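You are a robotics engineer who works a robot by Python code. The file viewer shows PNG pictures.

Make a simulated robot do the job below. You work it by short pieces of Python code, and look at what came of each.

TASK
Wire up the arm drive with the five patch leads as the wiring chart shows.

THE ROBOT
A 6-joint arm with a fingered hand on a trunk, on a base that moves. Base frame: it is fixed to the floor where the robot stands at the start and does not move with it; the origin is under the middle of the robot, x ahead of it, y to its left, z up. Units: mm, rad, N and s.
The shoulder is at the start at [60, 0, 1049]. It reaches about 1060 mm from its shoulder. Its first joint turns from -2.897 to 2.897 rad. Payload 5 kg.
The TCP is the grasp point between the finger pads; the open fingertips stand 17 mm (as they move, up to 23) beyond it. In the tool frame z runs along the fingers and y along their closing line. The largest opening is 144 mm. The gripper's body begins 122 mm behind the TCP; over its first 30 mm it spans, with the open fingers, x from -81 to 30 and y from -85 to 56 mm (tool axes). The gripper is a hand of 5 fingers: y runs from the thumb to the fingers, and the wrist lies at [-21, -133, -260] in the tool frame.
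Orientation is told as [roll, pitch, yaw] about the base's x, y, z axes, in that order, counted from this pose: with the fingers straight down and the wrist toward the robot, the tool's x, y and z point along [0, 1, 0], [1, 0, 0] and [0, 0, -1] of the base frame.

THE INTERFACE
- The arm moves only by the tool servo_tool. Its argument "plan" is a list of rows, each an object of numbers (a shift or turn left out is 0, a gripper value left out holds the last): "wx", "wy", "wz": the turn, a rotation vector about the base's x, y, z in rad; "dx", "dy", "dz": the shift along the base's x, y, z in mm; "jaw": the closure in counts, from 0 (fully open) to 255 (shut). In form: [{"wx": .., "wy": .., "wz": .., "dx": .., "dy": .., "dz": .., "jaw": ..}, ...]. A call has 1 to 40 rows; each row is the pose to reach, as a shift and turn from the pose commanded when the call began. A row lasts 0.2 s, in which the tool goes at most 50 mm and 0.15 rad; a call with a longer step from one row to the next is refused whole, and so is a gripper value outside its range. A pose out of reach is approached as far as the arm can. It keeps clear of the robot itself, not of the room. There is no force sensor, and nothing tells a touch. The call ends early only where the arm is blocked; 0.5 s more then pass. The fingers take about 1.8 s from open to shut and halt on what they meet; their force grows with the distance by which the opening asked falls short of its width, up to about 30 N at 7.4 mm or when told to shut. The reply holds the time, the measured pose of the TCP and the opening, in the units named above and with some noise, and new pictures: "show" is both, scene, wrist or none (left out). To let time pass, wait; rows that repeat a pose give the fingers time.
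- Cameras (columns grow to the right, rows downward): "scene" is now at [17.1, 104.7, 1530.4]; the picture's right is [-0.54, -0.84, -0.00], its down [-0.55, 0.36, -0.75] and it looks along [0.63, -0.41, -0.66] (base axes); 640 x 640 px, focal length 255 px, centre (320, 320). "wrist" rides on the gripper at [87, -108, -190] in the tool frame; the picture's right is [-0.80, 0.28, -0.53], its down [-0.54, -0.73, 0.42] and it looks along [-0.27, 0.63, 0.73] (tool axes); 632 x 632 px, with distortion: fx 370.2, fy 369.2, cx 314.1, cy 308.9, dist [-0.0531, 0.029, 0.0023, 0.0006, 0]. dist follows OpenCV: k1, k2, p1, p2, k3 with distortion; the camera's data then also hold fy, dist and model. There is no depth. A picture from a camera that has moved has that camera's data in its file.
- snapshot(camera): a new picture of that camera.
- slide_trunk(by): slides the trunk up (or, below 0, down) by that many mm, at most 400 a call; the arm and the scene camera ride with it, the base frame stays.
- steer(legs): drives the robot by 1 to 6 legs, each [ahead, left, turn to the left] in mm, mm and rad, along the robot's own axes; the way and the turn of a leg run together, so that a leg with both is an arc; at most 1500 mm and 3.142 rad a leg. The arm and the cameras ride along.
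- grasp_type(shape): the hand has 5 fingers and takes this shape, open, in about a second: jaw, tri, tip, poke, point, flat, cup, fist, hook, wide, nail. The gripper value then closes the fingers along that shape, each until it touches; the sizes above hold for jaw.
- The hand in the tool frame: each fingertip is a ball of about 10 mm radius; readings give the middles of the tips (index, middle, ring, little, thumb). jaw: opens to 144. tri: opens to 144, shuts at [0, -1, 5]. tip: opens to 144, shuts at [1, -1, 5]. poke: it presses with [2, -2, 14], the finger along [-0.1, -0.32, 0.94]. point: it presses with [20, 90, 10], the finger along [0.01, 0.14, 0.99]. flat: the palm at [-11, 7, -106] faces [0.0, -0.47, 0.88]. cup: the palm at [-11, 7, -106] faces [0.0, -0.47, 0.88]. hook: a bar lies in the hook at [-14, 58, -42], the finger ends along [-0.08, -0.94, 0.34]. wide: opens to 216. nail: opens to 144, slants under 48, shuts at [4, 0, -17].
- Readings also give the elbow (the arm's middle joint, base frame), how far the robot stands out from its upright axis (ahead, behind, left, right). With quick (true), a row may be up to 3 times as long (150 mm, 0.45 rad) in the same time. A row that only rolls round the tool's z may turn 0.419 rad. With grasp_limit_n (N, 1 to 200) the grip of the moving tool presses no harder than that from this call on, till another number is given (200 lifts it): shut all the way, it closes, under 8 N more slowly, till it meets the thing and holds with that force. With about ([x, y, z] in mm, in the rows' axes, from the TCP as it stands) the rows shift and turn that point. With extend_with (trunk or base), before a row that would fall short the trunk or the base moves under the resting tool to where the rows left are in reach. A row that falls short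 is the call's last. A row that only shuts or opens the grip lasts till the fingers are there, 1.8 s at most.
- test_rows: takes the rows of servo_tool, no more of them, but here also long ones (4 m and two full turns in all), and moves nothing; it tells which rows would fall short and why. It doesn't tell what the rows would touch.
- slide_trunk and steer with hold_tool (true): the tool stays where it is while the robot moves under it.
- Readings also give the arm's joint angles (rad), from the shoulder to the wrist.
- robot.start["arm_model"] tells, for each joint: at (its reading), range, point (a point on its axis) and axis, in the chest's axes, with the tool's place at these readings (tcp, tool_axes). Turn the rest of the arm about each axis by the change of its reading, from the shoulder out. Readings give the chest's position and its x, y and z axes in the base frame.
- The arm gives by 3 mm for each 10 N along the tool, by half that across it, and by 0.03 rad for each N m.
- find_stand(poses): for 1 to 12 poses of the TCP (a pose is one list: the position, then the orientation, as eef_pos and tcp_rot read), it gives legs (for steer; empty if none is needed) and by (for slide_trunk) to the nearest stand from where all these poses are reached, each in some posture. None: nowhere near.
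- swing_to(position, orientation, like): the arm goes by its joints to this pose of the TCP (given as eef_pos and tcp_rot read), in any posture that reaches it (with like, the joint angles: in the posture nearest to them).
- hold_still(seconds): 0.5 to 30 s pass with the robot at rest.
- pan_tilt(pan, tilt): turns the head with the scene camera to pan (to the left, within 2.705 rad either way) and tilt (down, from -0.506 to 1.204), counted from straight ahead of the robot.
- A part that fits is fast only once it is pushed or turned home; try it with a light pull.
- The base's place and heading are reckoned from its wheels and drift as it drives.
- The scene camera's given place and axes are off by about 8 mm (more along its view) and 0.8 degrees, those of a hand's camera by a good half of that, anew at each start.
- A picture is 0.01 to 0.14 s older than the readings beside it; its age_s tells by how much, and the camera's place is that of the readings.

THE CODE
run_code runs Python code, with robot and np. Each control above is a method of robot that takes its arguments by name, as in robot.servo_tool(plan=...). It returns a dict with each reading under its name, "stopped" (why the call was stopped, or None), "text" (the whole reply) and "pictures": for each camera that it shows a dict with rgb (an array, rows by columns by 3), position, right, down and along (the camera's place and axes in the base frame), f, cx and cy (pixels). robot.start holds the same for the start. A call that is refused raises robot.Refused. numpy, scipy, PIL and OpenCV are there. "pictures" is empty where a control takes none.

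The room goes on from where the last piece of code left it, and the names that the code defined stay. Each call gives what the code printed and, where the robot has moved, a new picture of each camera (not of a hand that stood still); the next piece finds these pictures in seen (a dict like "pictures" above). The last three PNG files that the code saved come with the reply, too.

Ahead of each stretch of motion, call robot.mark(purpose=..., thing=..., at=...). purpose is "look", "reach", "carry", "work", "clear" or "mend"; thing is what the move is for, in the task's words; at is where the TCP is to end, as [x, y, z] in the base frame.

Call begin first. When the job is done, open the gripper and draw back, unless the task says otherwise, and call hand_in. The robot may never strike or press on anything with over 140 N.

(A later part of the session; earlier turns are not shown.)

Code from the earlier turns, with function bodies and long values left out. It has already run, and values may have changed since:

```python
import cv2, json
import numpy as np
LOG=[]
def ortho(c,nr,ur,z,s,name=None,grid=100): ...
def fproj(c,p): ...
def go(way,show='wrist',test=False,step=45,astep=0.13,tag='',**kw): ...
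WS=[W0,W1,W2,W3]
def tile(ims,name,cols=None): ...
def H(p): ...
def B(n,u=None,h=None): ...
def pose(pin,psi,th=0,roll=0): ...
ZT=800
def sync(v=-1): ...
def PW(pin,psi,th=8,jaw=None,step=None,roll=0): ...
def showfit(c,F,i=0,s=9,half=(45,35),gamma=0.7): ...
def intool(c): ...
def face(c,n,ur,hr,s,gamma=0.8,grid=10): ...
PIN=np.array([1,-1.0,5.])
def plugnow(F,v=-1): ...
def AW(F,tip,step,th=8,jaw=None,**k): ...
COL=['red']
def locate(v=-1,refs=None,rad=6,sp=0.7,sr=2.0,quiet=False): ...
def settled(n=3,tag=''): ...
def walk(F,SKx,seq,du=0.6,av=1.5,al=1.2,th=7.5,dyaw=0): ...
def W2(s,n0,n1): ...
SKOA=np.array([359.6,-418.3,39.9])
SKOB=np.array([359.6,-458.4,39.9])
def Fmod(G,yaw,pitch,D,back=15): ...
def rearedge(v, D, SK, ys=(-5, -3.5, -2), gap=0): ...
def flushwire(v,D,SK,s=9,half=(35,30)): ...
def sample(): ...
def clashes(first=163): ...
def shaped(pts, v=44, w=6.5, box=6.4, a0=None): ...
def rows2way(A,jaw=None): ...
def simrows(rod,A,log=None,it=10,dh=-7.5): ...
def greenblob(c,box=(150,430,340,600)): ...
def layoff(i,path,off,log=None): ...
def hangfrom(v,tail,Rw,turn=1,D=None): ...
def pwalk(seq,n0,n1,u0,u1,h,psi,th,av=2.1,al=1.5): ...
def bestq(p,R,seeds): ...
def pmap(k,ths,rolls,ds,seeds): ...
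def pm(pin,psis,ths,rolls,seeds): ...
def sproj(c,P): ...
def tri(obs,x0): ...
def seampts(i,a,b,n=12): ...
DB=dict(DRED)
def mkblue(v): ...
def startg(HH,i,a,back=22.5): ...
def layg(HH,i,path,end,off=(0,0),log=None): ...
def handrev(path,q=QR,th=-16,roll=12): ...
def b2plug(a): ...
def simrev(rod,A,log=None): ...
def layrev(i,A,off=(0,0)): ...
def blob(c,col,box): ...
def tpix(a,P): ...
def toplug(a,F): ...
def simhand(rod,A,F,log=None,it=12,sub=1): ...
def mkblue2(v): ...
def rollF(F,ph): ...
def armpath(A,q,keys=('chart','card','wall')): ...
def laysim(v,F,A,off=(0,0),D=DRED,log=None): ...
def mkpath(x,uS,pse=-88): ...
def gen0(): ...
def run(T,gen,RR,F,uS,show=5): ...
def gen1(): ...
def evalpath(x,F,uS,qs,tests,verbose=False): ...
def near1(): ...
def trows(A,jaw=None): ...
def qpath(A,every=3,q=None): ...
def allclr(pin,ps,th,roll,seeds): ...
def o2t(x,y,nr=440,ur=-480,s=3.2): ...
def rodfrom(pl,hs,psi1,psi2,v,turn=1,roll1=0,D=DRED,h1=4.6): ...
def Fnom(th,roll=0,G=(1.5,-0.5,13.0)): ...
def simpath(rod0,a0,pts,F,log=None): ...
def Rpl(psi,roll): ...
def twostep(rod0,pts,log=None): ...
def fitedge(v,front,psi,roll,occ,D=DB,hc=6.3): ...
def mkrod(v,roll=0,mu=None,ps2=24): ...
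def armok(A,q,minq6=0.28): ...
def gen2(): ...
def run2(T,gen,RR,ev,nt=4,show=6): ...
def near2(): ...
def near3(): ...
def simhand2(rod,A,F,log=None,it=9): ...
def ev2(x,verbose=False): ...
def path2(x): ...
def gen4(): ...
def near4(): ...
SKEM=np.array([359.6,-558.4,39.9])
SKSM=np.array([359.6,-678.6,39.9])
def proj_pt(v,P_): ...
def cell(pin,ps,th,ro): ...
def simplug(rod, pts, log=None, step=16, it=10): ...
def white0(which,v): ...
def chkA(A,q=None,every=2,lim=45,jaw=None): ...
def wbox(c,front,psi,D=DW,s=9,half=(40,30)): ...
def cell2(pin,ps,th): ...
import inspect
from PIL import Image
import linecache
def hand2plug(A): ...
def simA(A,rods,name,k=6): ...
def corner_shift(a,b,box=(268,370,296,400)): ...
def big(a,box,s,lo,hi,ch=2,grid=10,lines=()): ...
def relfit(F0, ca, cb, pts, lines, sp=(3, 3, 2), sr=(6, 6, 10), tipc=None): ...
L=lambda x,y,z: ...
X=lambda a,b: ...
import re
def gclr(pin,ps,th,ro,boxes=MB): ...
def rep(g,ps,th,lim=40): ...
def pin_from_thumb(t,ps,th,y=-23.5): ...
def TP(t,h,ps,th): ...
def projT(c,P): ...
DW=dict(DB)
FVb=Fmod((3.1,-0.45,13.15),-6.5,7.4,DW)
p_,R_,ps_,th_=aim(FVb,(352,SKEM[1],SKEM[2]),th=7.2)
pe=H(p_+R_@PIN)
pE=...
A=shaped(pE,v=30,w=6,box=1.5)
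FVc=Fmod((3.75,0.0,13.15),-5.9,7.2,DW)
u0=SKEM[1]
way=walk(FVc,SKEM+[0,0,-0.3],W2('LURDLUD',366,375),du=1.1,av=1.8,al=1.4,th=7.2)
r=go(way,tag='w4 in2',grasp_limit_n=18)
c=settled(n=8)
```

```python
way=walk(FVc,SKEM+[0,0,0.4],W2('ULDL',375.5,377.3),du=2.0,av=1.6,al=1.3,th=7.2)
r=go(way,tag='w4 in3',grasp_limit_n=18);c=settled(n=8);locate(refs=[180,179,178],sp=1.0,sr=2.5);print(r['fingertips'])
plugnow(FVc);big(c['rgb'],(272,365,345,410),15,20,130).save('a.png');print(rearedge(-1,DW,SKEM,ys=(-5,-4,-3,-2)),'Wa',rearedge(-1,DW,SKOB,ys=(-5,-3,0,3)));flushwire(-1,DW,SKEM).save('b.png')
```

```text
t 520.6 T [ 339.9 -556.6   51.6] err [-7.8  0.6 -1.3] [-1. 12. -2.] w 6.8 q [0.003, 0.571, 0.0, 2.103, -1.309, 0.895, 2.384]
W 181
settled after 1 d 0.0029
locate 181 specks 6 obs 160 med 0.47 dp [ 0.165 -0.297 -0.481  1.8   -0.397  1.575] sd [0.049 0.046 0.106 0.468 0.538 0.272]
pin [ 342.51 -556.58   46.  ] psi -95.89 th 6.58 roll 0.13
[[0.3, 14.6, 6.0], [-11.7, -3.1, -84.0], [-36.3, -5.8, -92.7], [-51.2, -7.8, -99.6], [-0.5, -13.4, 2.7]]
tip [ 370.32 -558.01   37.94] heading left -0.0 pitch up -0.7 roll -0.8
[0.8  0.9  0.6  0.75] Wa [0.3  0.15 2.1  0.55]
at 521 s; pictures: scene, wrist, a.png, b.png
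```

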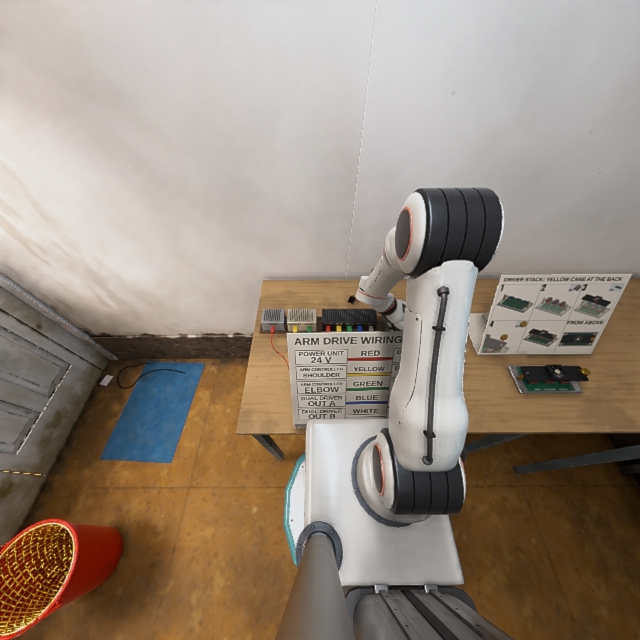

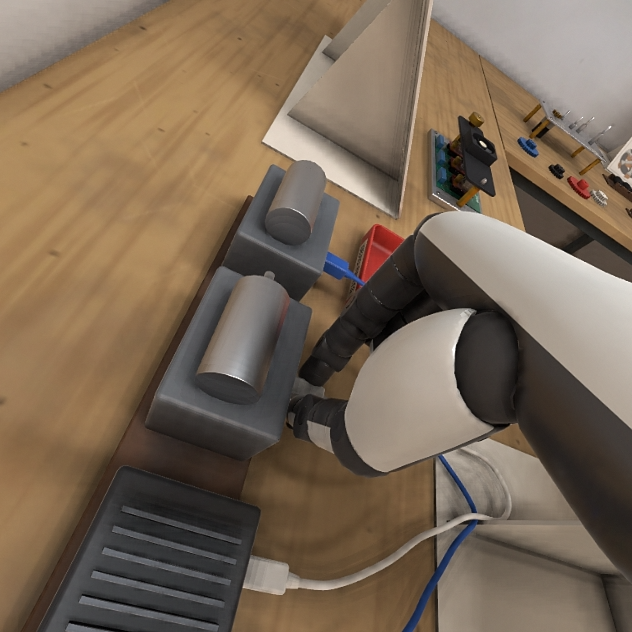

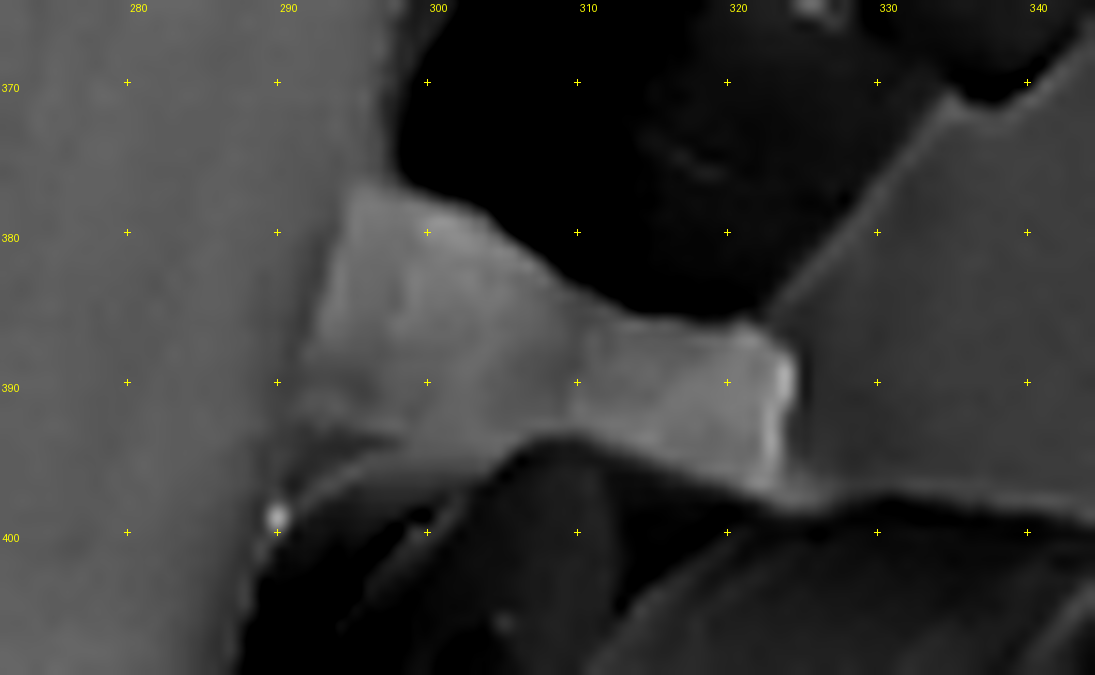

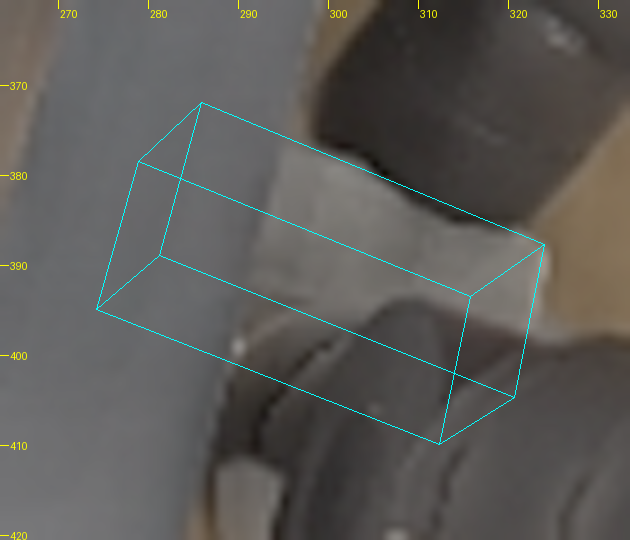

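```python
from scipy.ndimage import map_coordinates
def edge_off(v,us,h=67.3):
    c=WS[v];a=c['rgb'].astype(np.float32);ch=a[...,2]-0.6*a[...,0];out=[]
    for u in us:
        s=np.arange(-3,3,0.05);g=0
        for du in(-1,0,1):
            uv=fproj(c,np.array([B(359.6-x,u+du,h) for x in s]));g=g+map_coordinates(ch,[uv[:,1],uv[:,0]],order=1)
        d=-np.gradient(cv2.GaussianBlur(g[None],(0,0),6)[0]);out.append(s[d[12:-12].argmax()+12])
    return np.round(out,2)
for v in(178,179,180,181): print(v,edge_off(v,SKEM[1]+np.array([-40,-34,-28,28,34,38])))
for v in(148,149,150,151): print(v,edge_off(v,SKSM[1]+np.array([-40,-34,-28,28,34,38])))
COL[0]='blue';print('blue SM now',[rearedge(v,DB,SKSM,ys=(-3,0,3)).tolist() for v in(178,179,180,181)],'then',[rearedge(v,DB,SKSM).tolist() for v in(149,150,151)]);COL[0]='white'
tile([flushwire(149,DB,SKSM),flushwire(181,DW,SKEM),flushwire(170,DW,SKOB),flushwire(180,DW,SKEM)],'a.png',cols=2)
```

```text
178 [ 0.1  -0.05 -0.1  -0.25 -0.25 -0.1 ]
179 [ 0.35  0.25  0.05  0.1  -0.15 -0.05]
180 [ 0.75 -0.75 -0.4  -0.05 -0.1  -0.  ]
181 [ 0.75  0.6  -0.9  -0.05 -0.3  -0.  ]
148 [ 0.25 -0.    0.2  -0.4  -0.5  -0.5 ]
149 [ 0.05 -1.6  -1.6  -0.75 -0.85 -0.85]
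150 [-1.5  -0.   -1.45 -0.5  -0.7  -0.8 ]
151 [ 0.15  0.15 -0.3  -0.45 -0.55 -0.5 ]
blue SM now [[0.4, 0.75, 0.6], [0.55, 0.7, 0.75], [0.6, 0.7, 0.4], [0.7, 0.6, 0.55]] then [[-0.0, -0.05, -0.0], [0.05, 0.1, 0.25], [0.1, 0.4, 0.4]]
at 521 s; pictures: a.png
```

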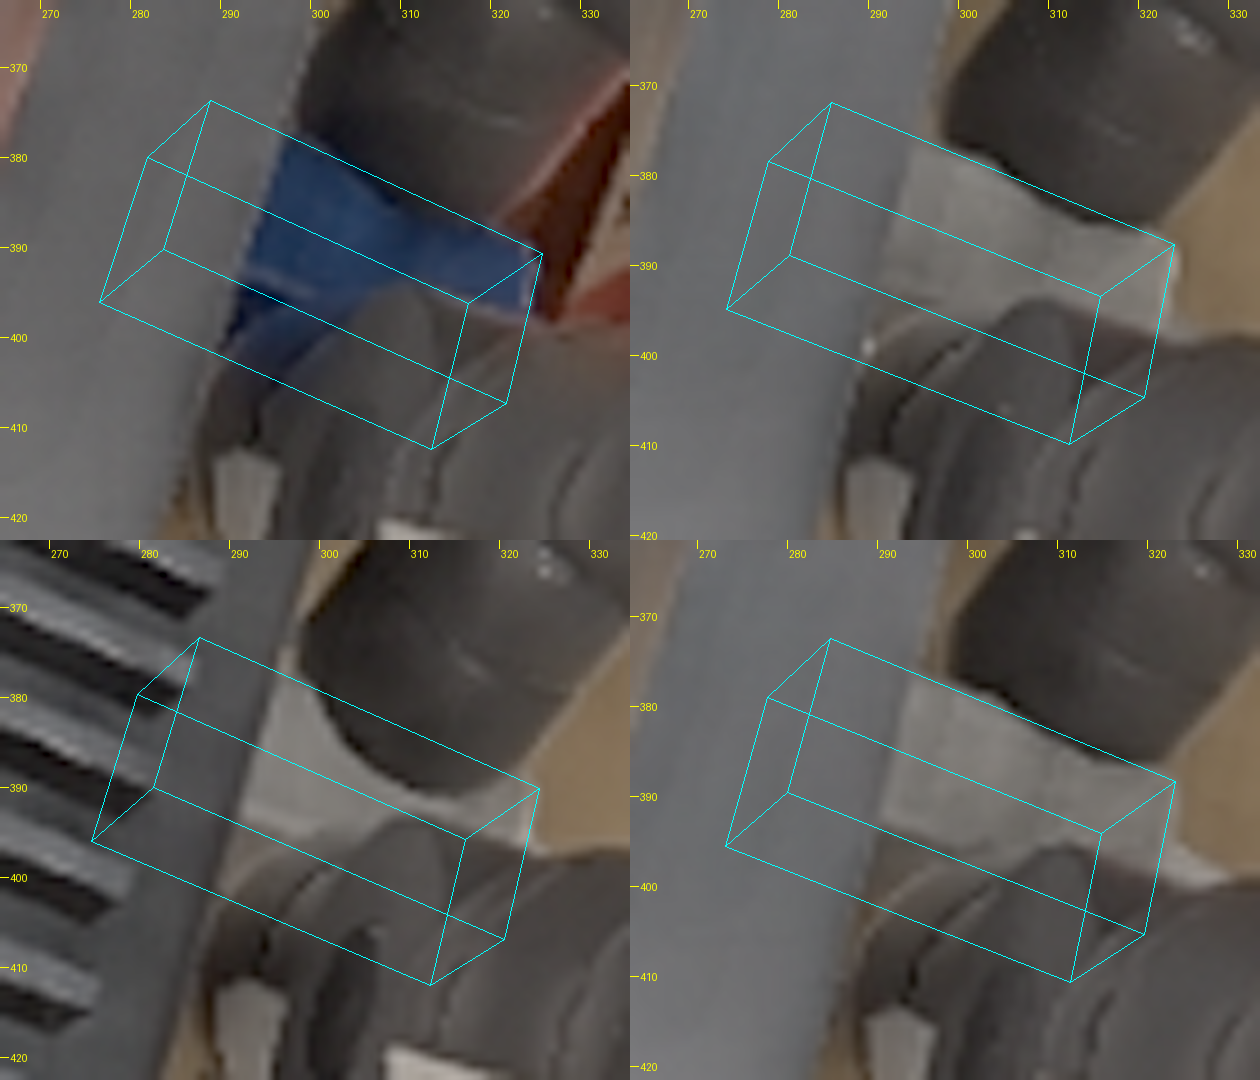

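```python
way=[AW(FVc,(371,SKEM[1]+0.7,39.5),50,th=7.2),AW(FVc,(366,SKEM[1]+0.5,39.3),50,th=7.2),AW(FVc,(364.5,SKEM[1]+0.5,39.3),50,th=7.2),AW(FVc,(364.5,SKEM[1]+0.5,39.3),50,th=7.2)]
robot.mark(purpose='work',thing='second white plug: light pull check',at=[float(x) for x in way[-1][0]])
r=go(way,tag='w4 pull');c=settled(n=8);locate(refs=[181,180,179],sp=1.0,sr=2.5);print(r['fingertips'])
plugnow(FVc);big(c['rgb'],(272,365,345,410),15,20,130).save('a.png');print(rearedge(-1,DW,SKEM,ys=(-5,-4,-3,-2)),'Wa',rearedge(-1,DW,SKOB,ys=(-5,-3,0,3)));flushwire(-1,DW,SKEM).save('b.png');print(edge_off(len(WS)-1,SKEM[1]+np.array([-40,-34,-28,28,34,38])))
```

```text
t 521.5 T [ 335.5 -557.7   51.1] err [ 0.6 -0.5 -0.8] [2. 1. 9.] w 6.5 q [0.005, 0.553, 0.0, 2.133, -1.332, 0.871, 2.419]
W 182
settled after 1 d 0.0027
locate 182 specks 6 obs 217 med 0.95 dp [ 0.195 -0.307  0.204 -0.187 -1.072  0.568] sd [0.044 0.044 0.107 0.474 0.532 0.263]
pin [ 338.87 -556.29   46.07] psi -95.38 th 7.15 roll -0.08
[[0.7, 12.3, 6.4], [-11.7, -3.1, -84.0], [-36.3, -5.8, -92.7], [-51.2, -7.8, -99.6], [4.2, -16.1, 4.2]]
tip [ 366.77 -557.45   38.28] heading left 0.5 pitch up -0.1 roll -0.7
[2.75 1.   1.05 1.25] Wa [0.15 0.3  0.35 0.5 ]
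[ 0.65  0.55  0.1   0.15 -0.15 -0.05]
at 522 s; pictures: scene, wrist, a.png, b.png
```

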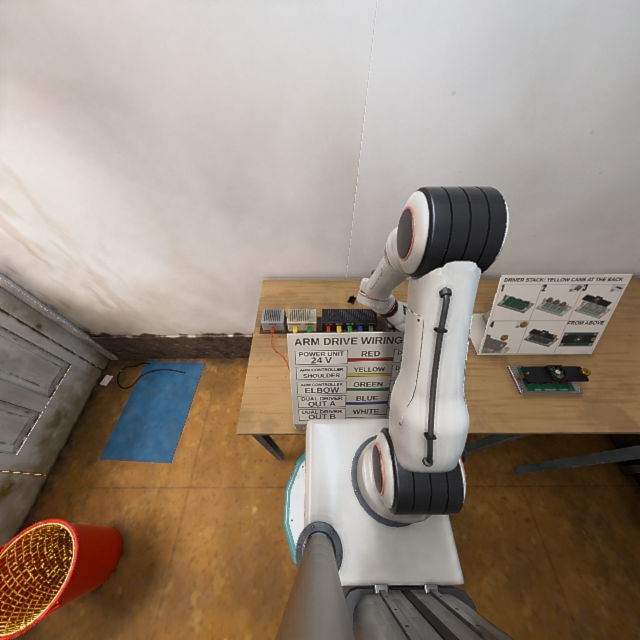

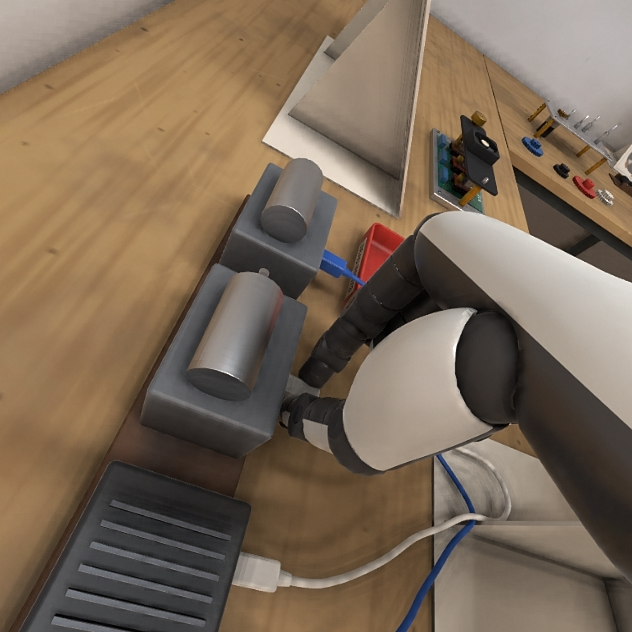

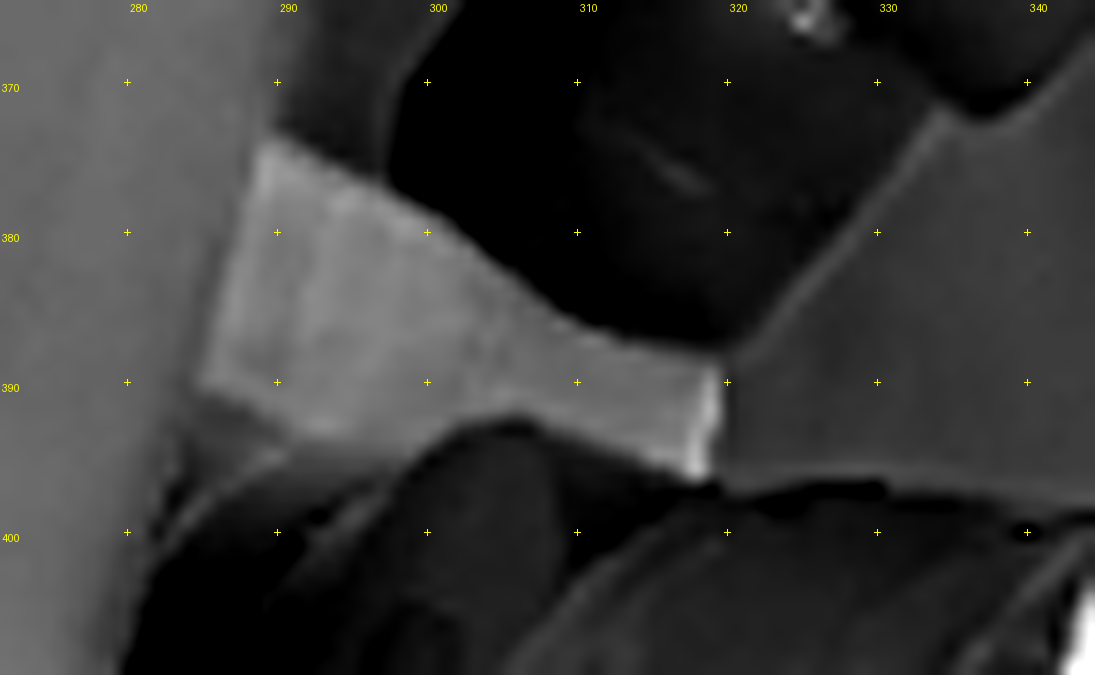

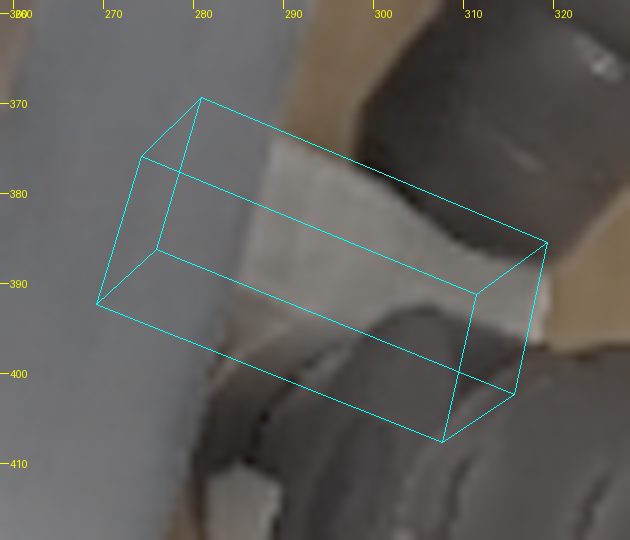

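```python
w_=AW(FVc,(369.3,SKEM[1]+0.3,39.3),50,th=7.2);a=H(w_[0]+w_[1]@PIN);print(a)
w0=[PW(a,ps_,7.2,255),PW(a+[-0.3,0,0],ps_,7.2,206),PW(a+[-1.5,0,14],ps_,7.2,204)]
A=shaped([(336,-557,100,-96,7,0),(340,-552,160,-94,5,0),(350,-545,215,-92,3,0)],v=36,w=6,box=1.3,a0=[*(a+[-1.5,0,14]),ps_,7.2,0]);chkA(A,every=1,lim=35)
js=np.linspace(190,0,len(A)).round().astype(int)
way=w0+[pose(x[:3],*x[3:6])+(int(j),50) for x,j in zip(A,js)]
robot.mark(purpose='clear',thing='white plug in ELBOW MOTOR IN',at=[float(x) for x in way[-1][0]])
r=go(way,astep=0.15,tag='end',show='both');c=settled(n=8);locate(refs=[178,166,172,136,138],sp=1.0,sr=2.5);print(r['width'])
Image.fromarray(c['rgb']).resize((1264,1264),Image.BICUBIC).save('a.png')
ims=[robot.snapshot(camera='scene')['pictures']['scene'] for k in range(8)];s=ims[0];s['rgb']=np.mean([m['rgb'] for m in ims],0).astype(np.uint8)
Image.fromarray(s['rgb'][290:430,250:470]).resize((1320,840),Image.BICUBIC).save('b.png')
```

```text
[ 341.404 -556.698   47.065]
0 [ 338 -557   74  -96    7    0] [ 0.01  0.49  2.14 -1.28  0.91  2.34] e0 {'units': '10(0)'}
1 [ 336 -557  106  -96    7    0] [ 0.01  0.41  2.16 -1.24  0.95  2.24] e0 {'units': '27(0)'}
2 [ 338 -554  139  -95    6    0] [ 0.01  0.34  2.14 -1.19  1.01  2.1 ] e0 {}
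3 [ 342 -551  171  -94    5    0] [ 0.    0.28  2.11 -1.15  1.08  1.96] e0 {}
4 [ 347 -547  203  -92    3    0] [-0.    0.24  2.07 -1.12  1.16  1.84] e0 {}
5 [ 350 -545  215  -92    3    0] [-0.01  0.23  2.05 -1.12  1.19  1.79] e0 {}
t 524.7 T [ 348.3 -547.7  221. ] err [-0.7 -1.7  1.1] [-1.  3.  8.] w 117.1 q [-0.01, 0.229, 0.0, 2.044, -1.119, 1.192, 1.782]
W 183
settled after 1 d 0.0094
locate 183 specks 9 obs 44 med 0.29 dp [ 0.175 -0.805 -0.135 -1.739 -0.474 -0.439] sd [0.441 0.233 0.31  0.952 1.668 0.5  ]
pin [ 350.14 -546.21  214.94] psi -91.60 th 2.91 roll 0.10
117.1
at 527 s; pictures: scene, wrist, a.png, b.png
```

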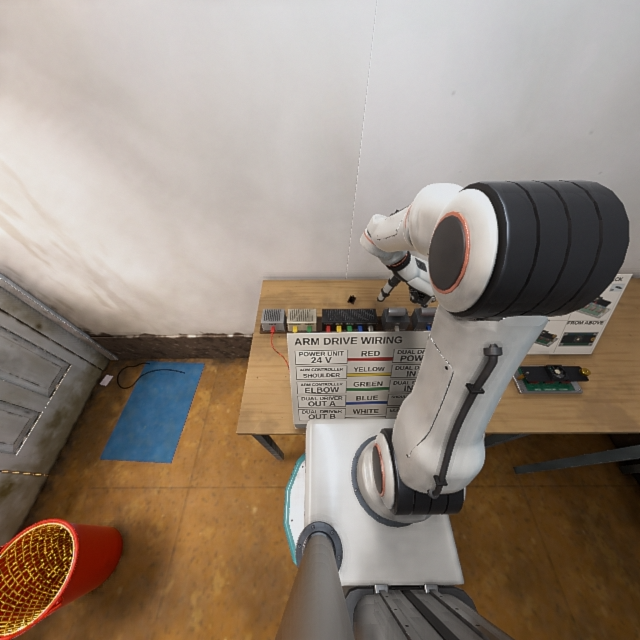

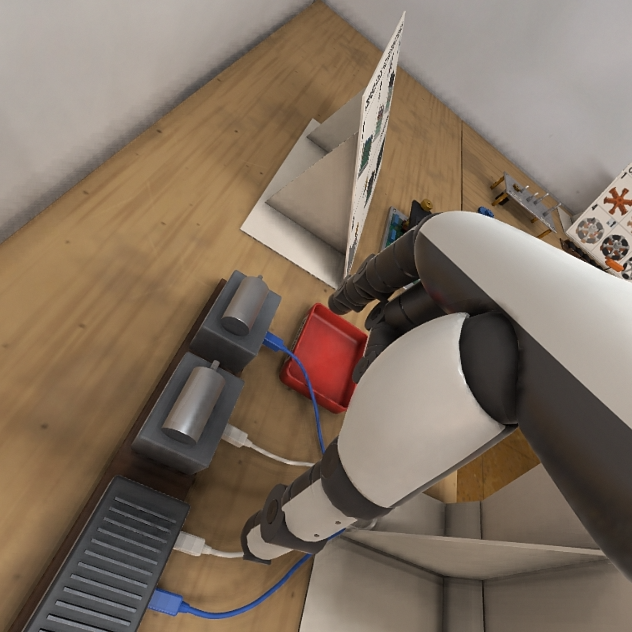

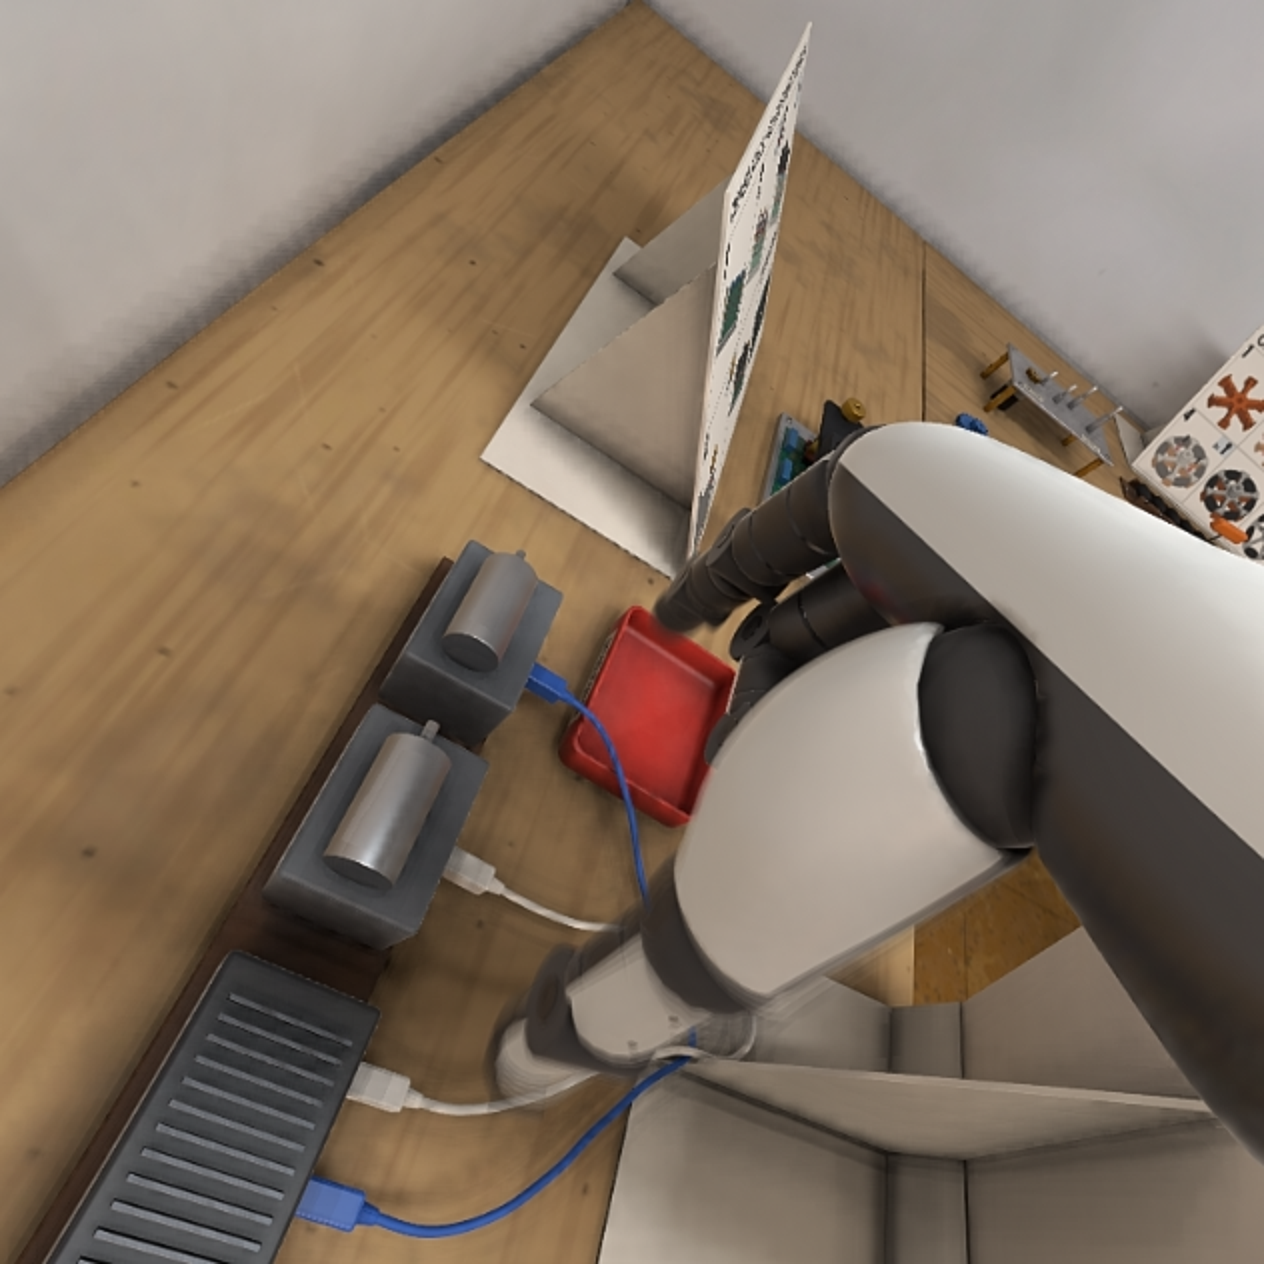

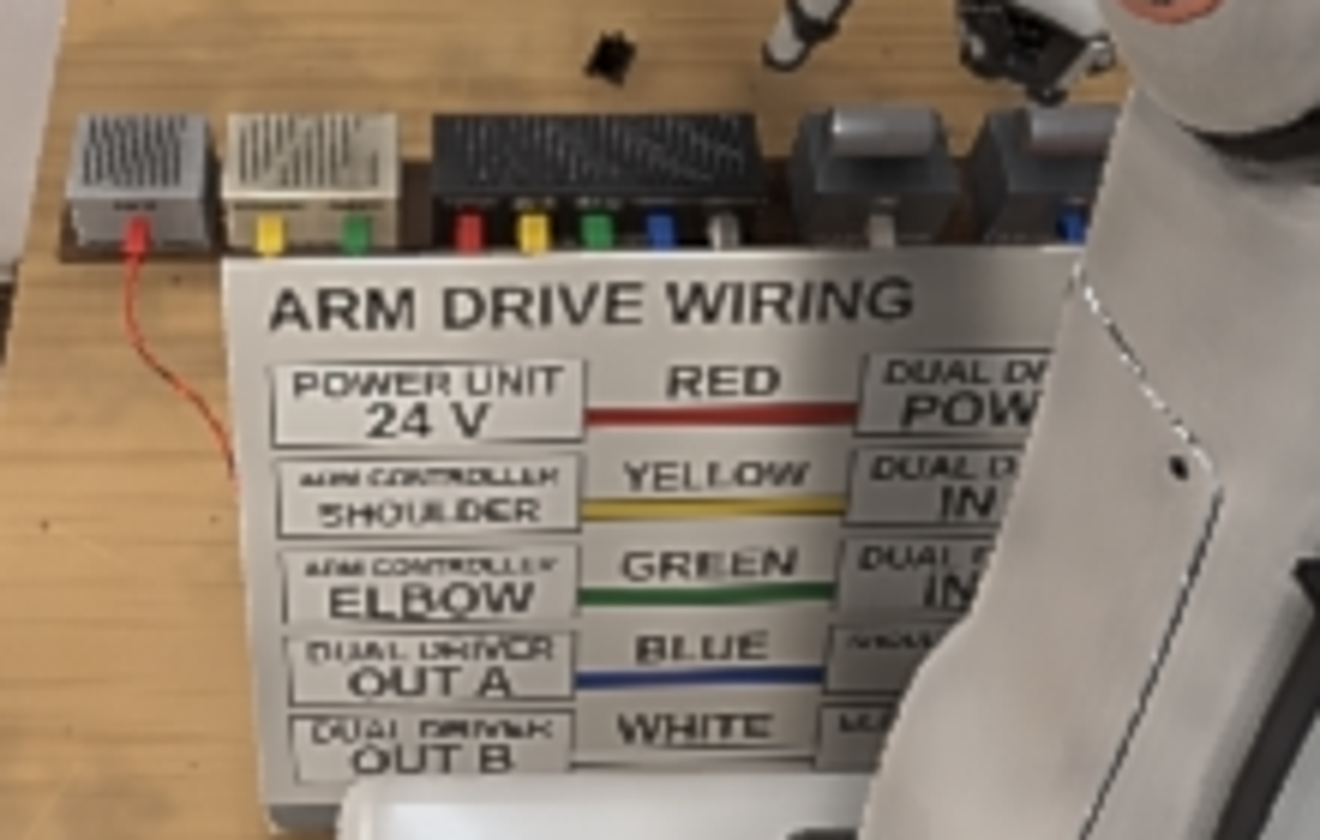

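```python
c=settled(n=8)
COL[0]='white';print('white OUT B',rearedge(-1,DW,SKOB,ys=(-4,-3,4)),'white ELBOW',rearedge(-1,DW,SKEM,ys=(-4.5,-4,4.5)))
COL[0]='blue';print('blue OUT A',rearedge(-1,DB,SKOA,ys=(-5,-4.5,4.5)),'blue SHOULDER',rearedge(-1,DB,SKSM,ys=(-5,-4.5,4.5)));COL[0]='white'
tile([flushwire(-1,DW,SKOB),flushwire(-1,DW,SKEM),flushwire(-1,DB,SKOA),flushwire(-1,DB,SKSM)],'a.png',cols=2)
o1=ortho(WS[138],(180,480),(-900,-640),ZT+28,2.2,None,50);o2=ortho(c,(180,480),(-900,-640),ZT+28,2.2,None,50)
ks=[k for k in linecache.cache if k.startswith('code') and re.search(r'SKEM\s*=',''.join(linecache.cache[k][2]))];print(ks[:2]);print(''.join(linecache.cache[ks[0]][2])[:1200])
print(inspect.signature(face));print(type(o1))
tile([x if isinstance(x,Image.Image) else Image.fromarray(x) for x in(o1,o2)],'b.png',cols=2)
Image.fromarray(LOG[0][1]['pictures']['scene']['rgb'] if 'scene' in LOG[0][1].get('pictures',{}) else robot.start['pictures']['scene']['rgb']).resize((1100,1100),Image.BICUBIC).save('c.png')
```

```text
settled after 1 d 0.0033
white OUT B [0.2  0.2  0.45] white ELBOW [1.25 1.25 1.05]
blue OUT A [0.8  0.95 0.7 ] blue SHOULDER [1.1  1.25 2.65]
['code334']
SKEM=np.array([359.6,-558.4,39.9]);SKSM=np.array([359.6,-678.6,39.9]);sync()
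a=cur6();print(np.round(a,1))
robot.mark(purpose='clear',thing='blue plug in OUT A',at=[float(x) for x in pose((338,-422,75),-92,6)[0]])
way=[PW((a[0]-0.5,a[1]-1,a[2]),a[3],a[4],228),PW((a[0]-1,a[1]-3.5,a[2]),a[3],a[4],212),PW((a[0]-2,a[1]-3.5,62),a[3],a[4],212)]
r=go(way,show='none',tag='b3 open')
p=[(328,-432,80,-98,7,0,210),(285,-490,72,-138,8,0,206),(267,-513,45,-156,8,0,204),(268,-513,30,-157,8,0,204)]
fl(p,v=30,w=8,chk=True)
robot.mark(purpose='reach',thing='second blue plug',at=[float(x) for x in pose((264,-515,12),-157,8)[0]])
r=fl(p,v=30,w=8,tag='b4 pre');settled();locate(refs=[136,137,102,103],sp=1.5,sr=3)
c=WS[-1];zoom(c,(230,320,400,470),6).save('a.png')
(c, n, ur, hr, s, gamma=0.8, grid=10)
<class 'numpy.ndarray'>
at 530 s; pictures: a.png, b.png, c.png
```

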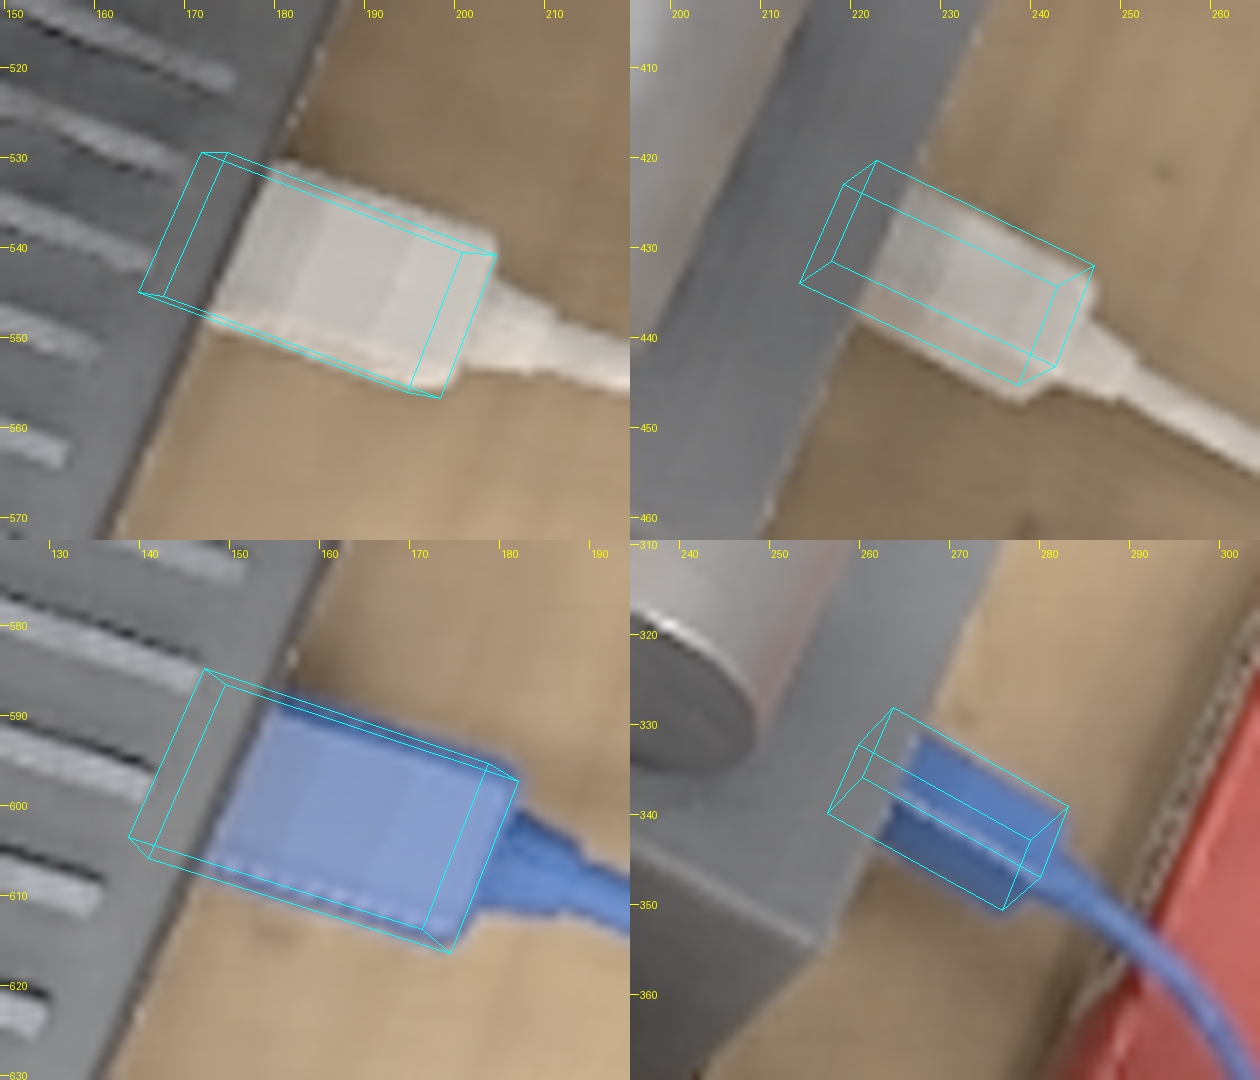

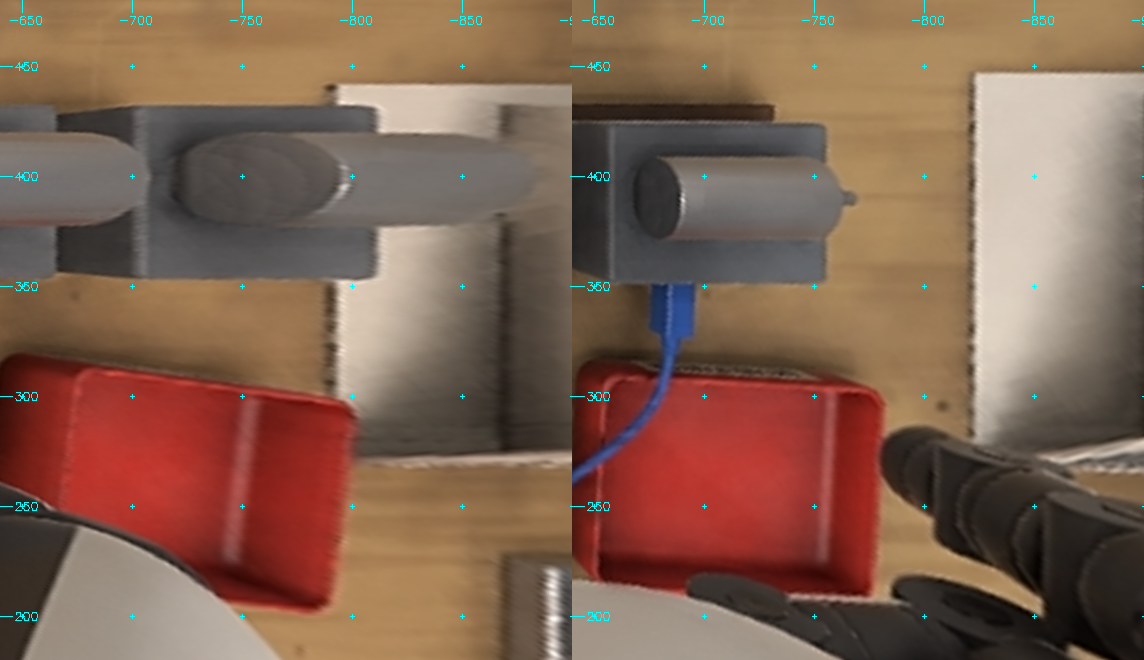

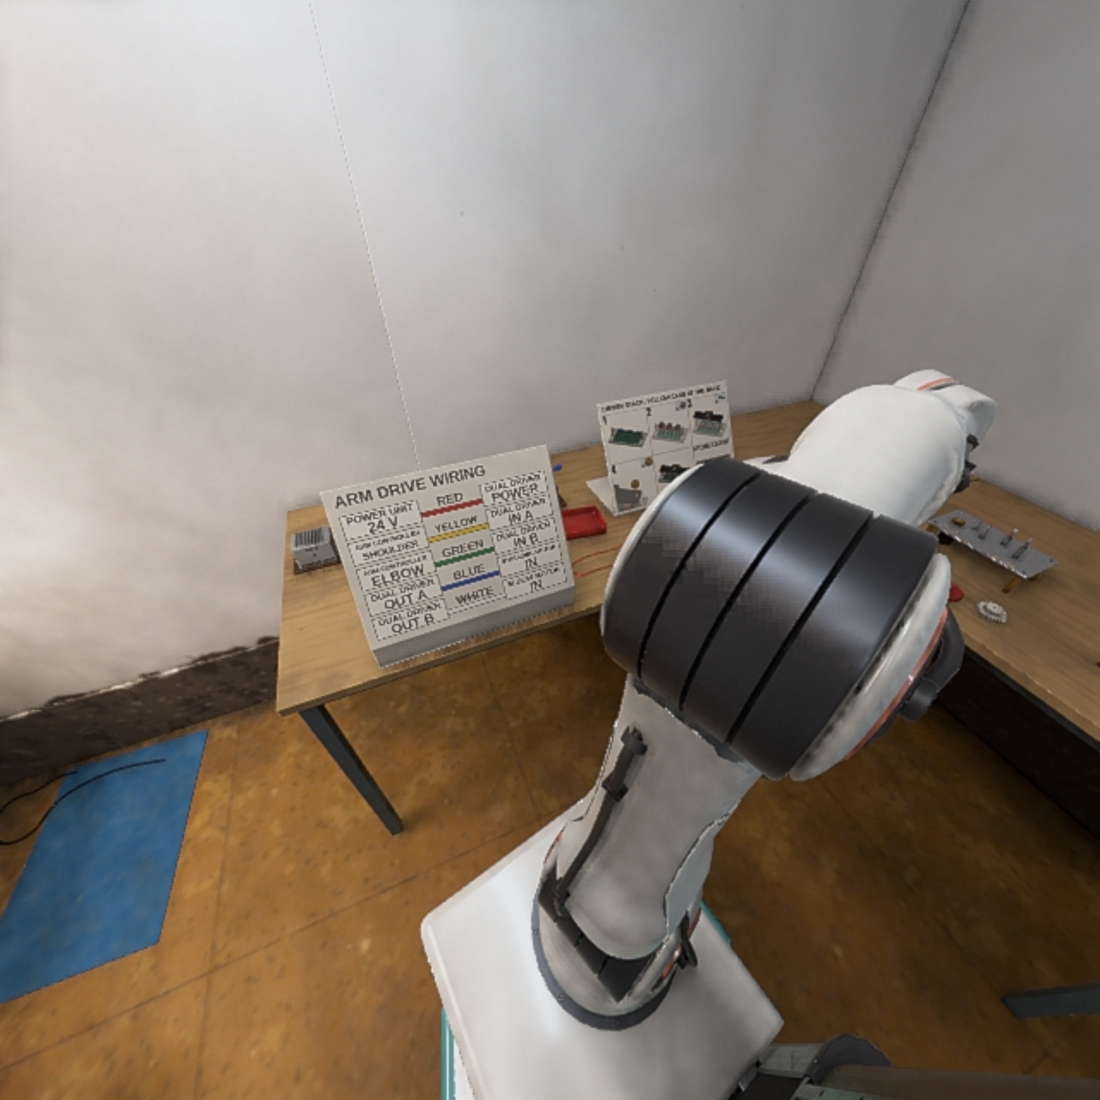

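```python
def rim(v,h):
    o=ortho(WS[v],(180,340),(-830,-620),ZT+h,2.0,None,50);return o if isinstance(o,Image.Image) else Image.fromarray(o)
tile([rim(v,34) for v in(100,138,151,166,172,183)],'a.png',cols=3)
```

```text
at 530 s; pictures: a.png
```

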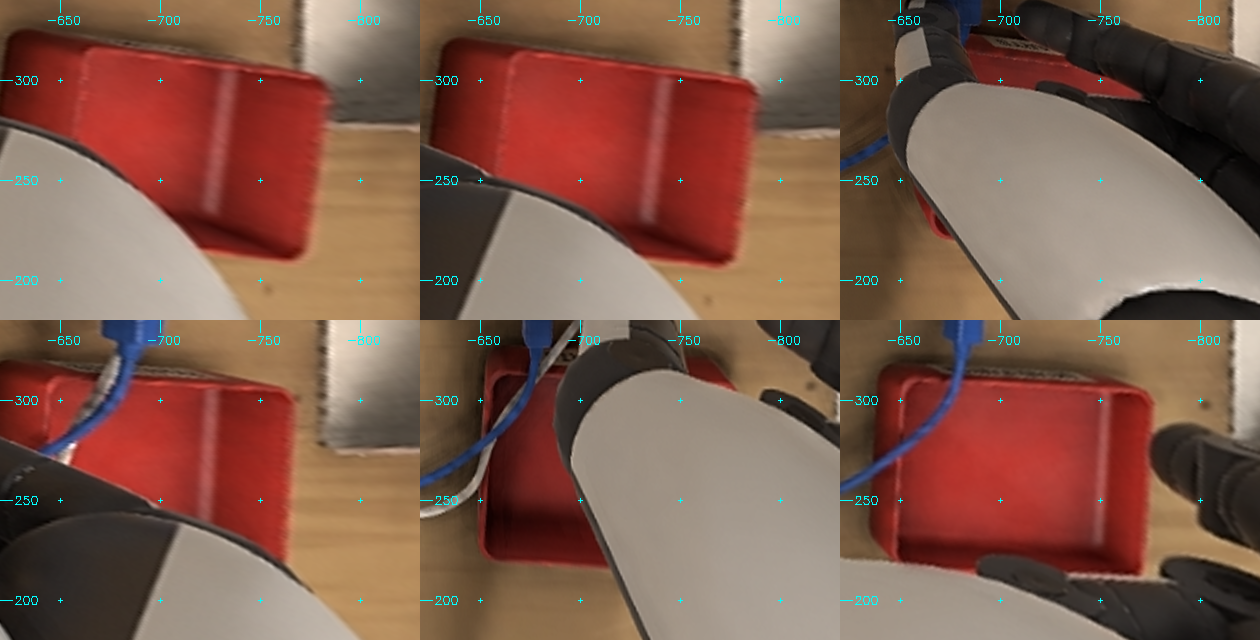

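Request:
hand_in()

```text
Handed in.
```

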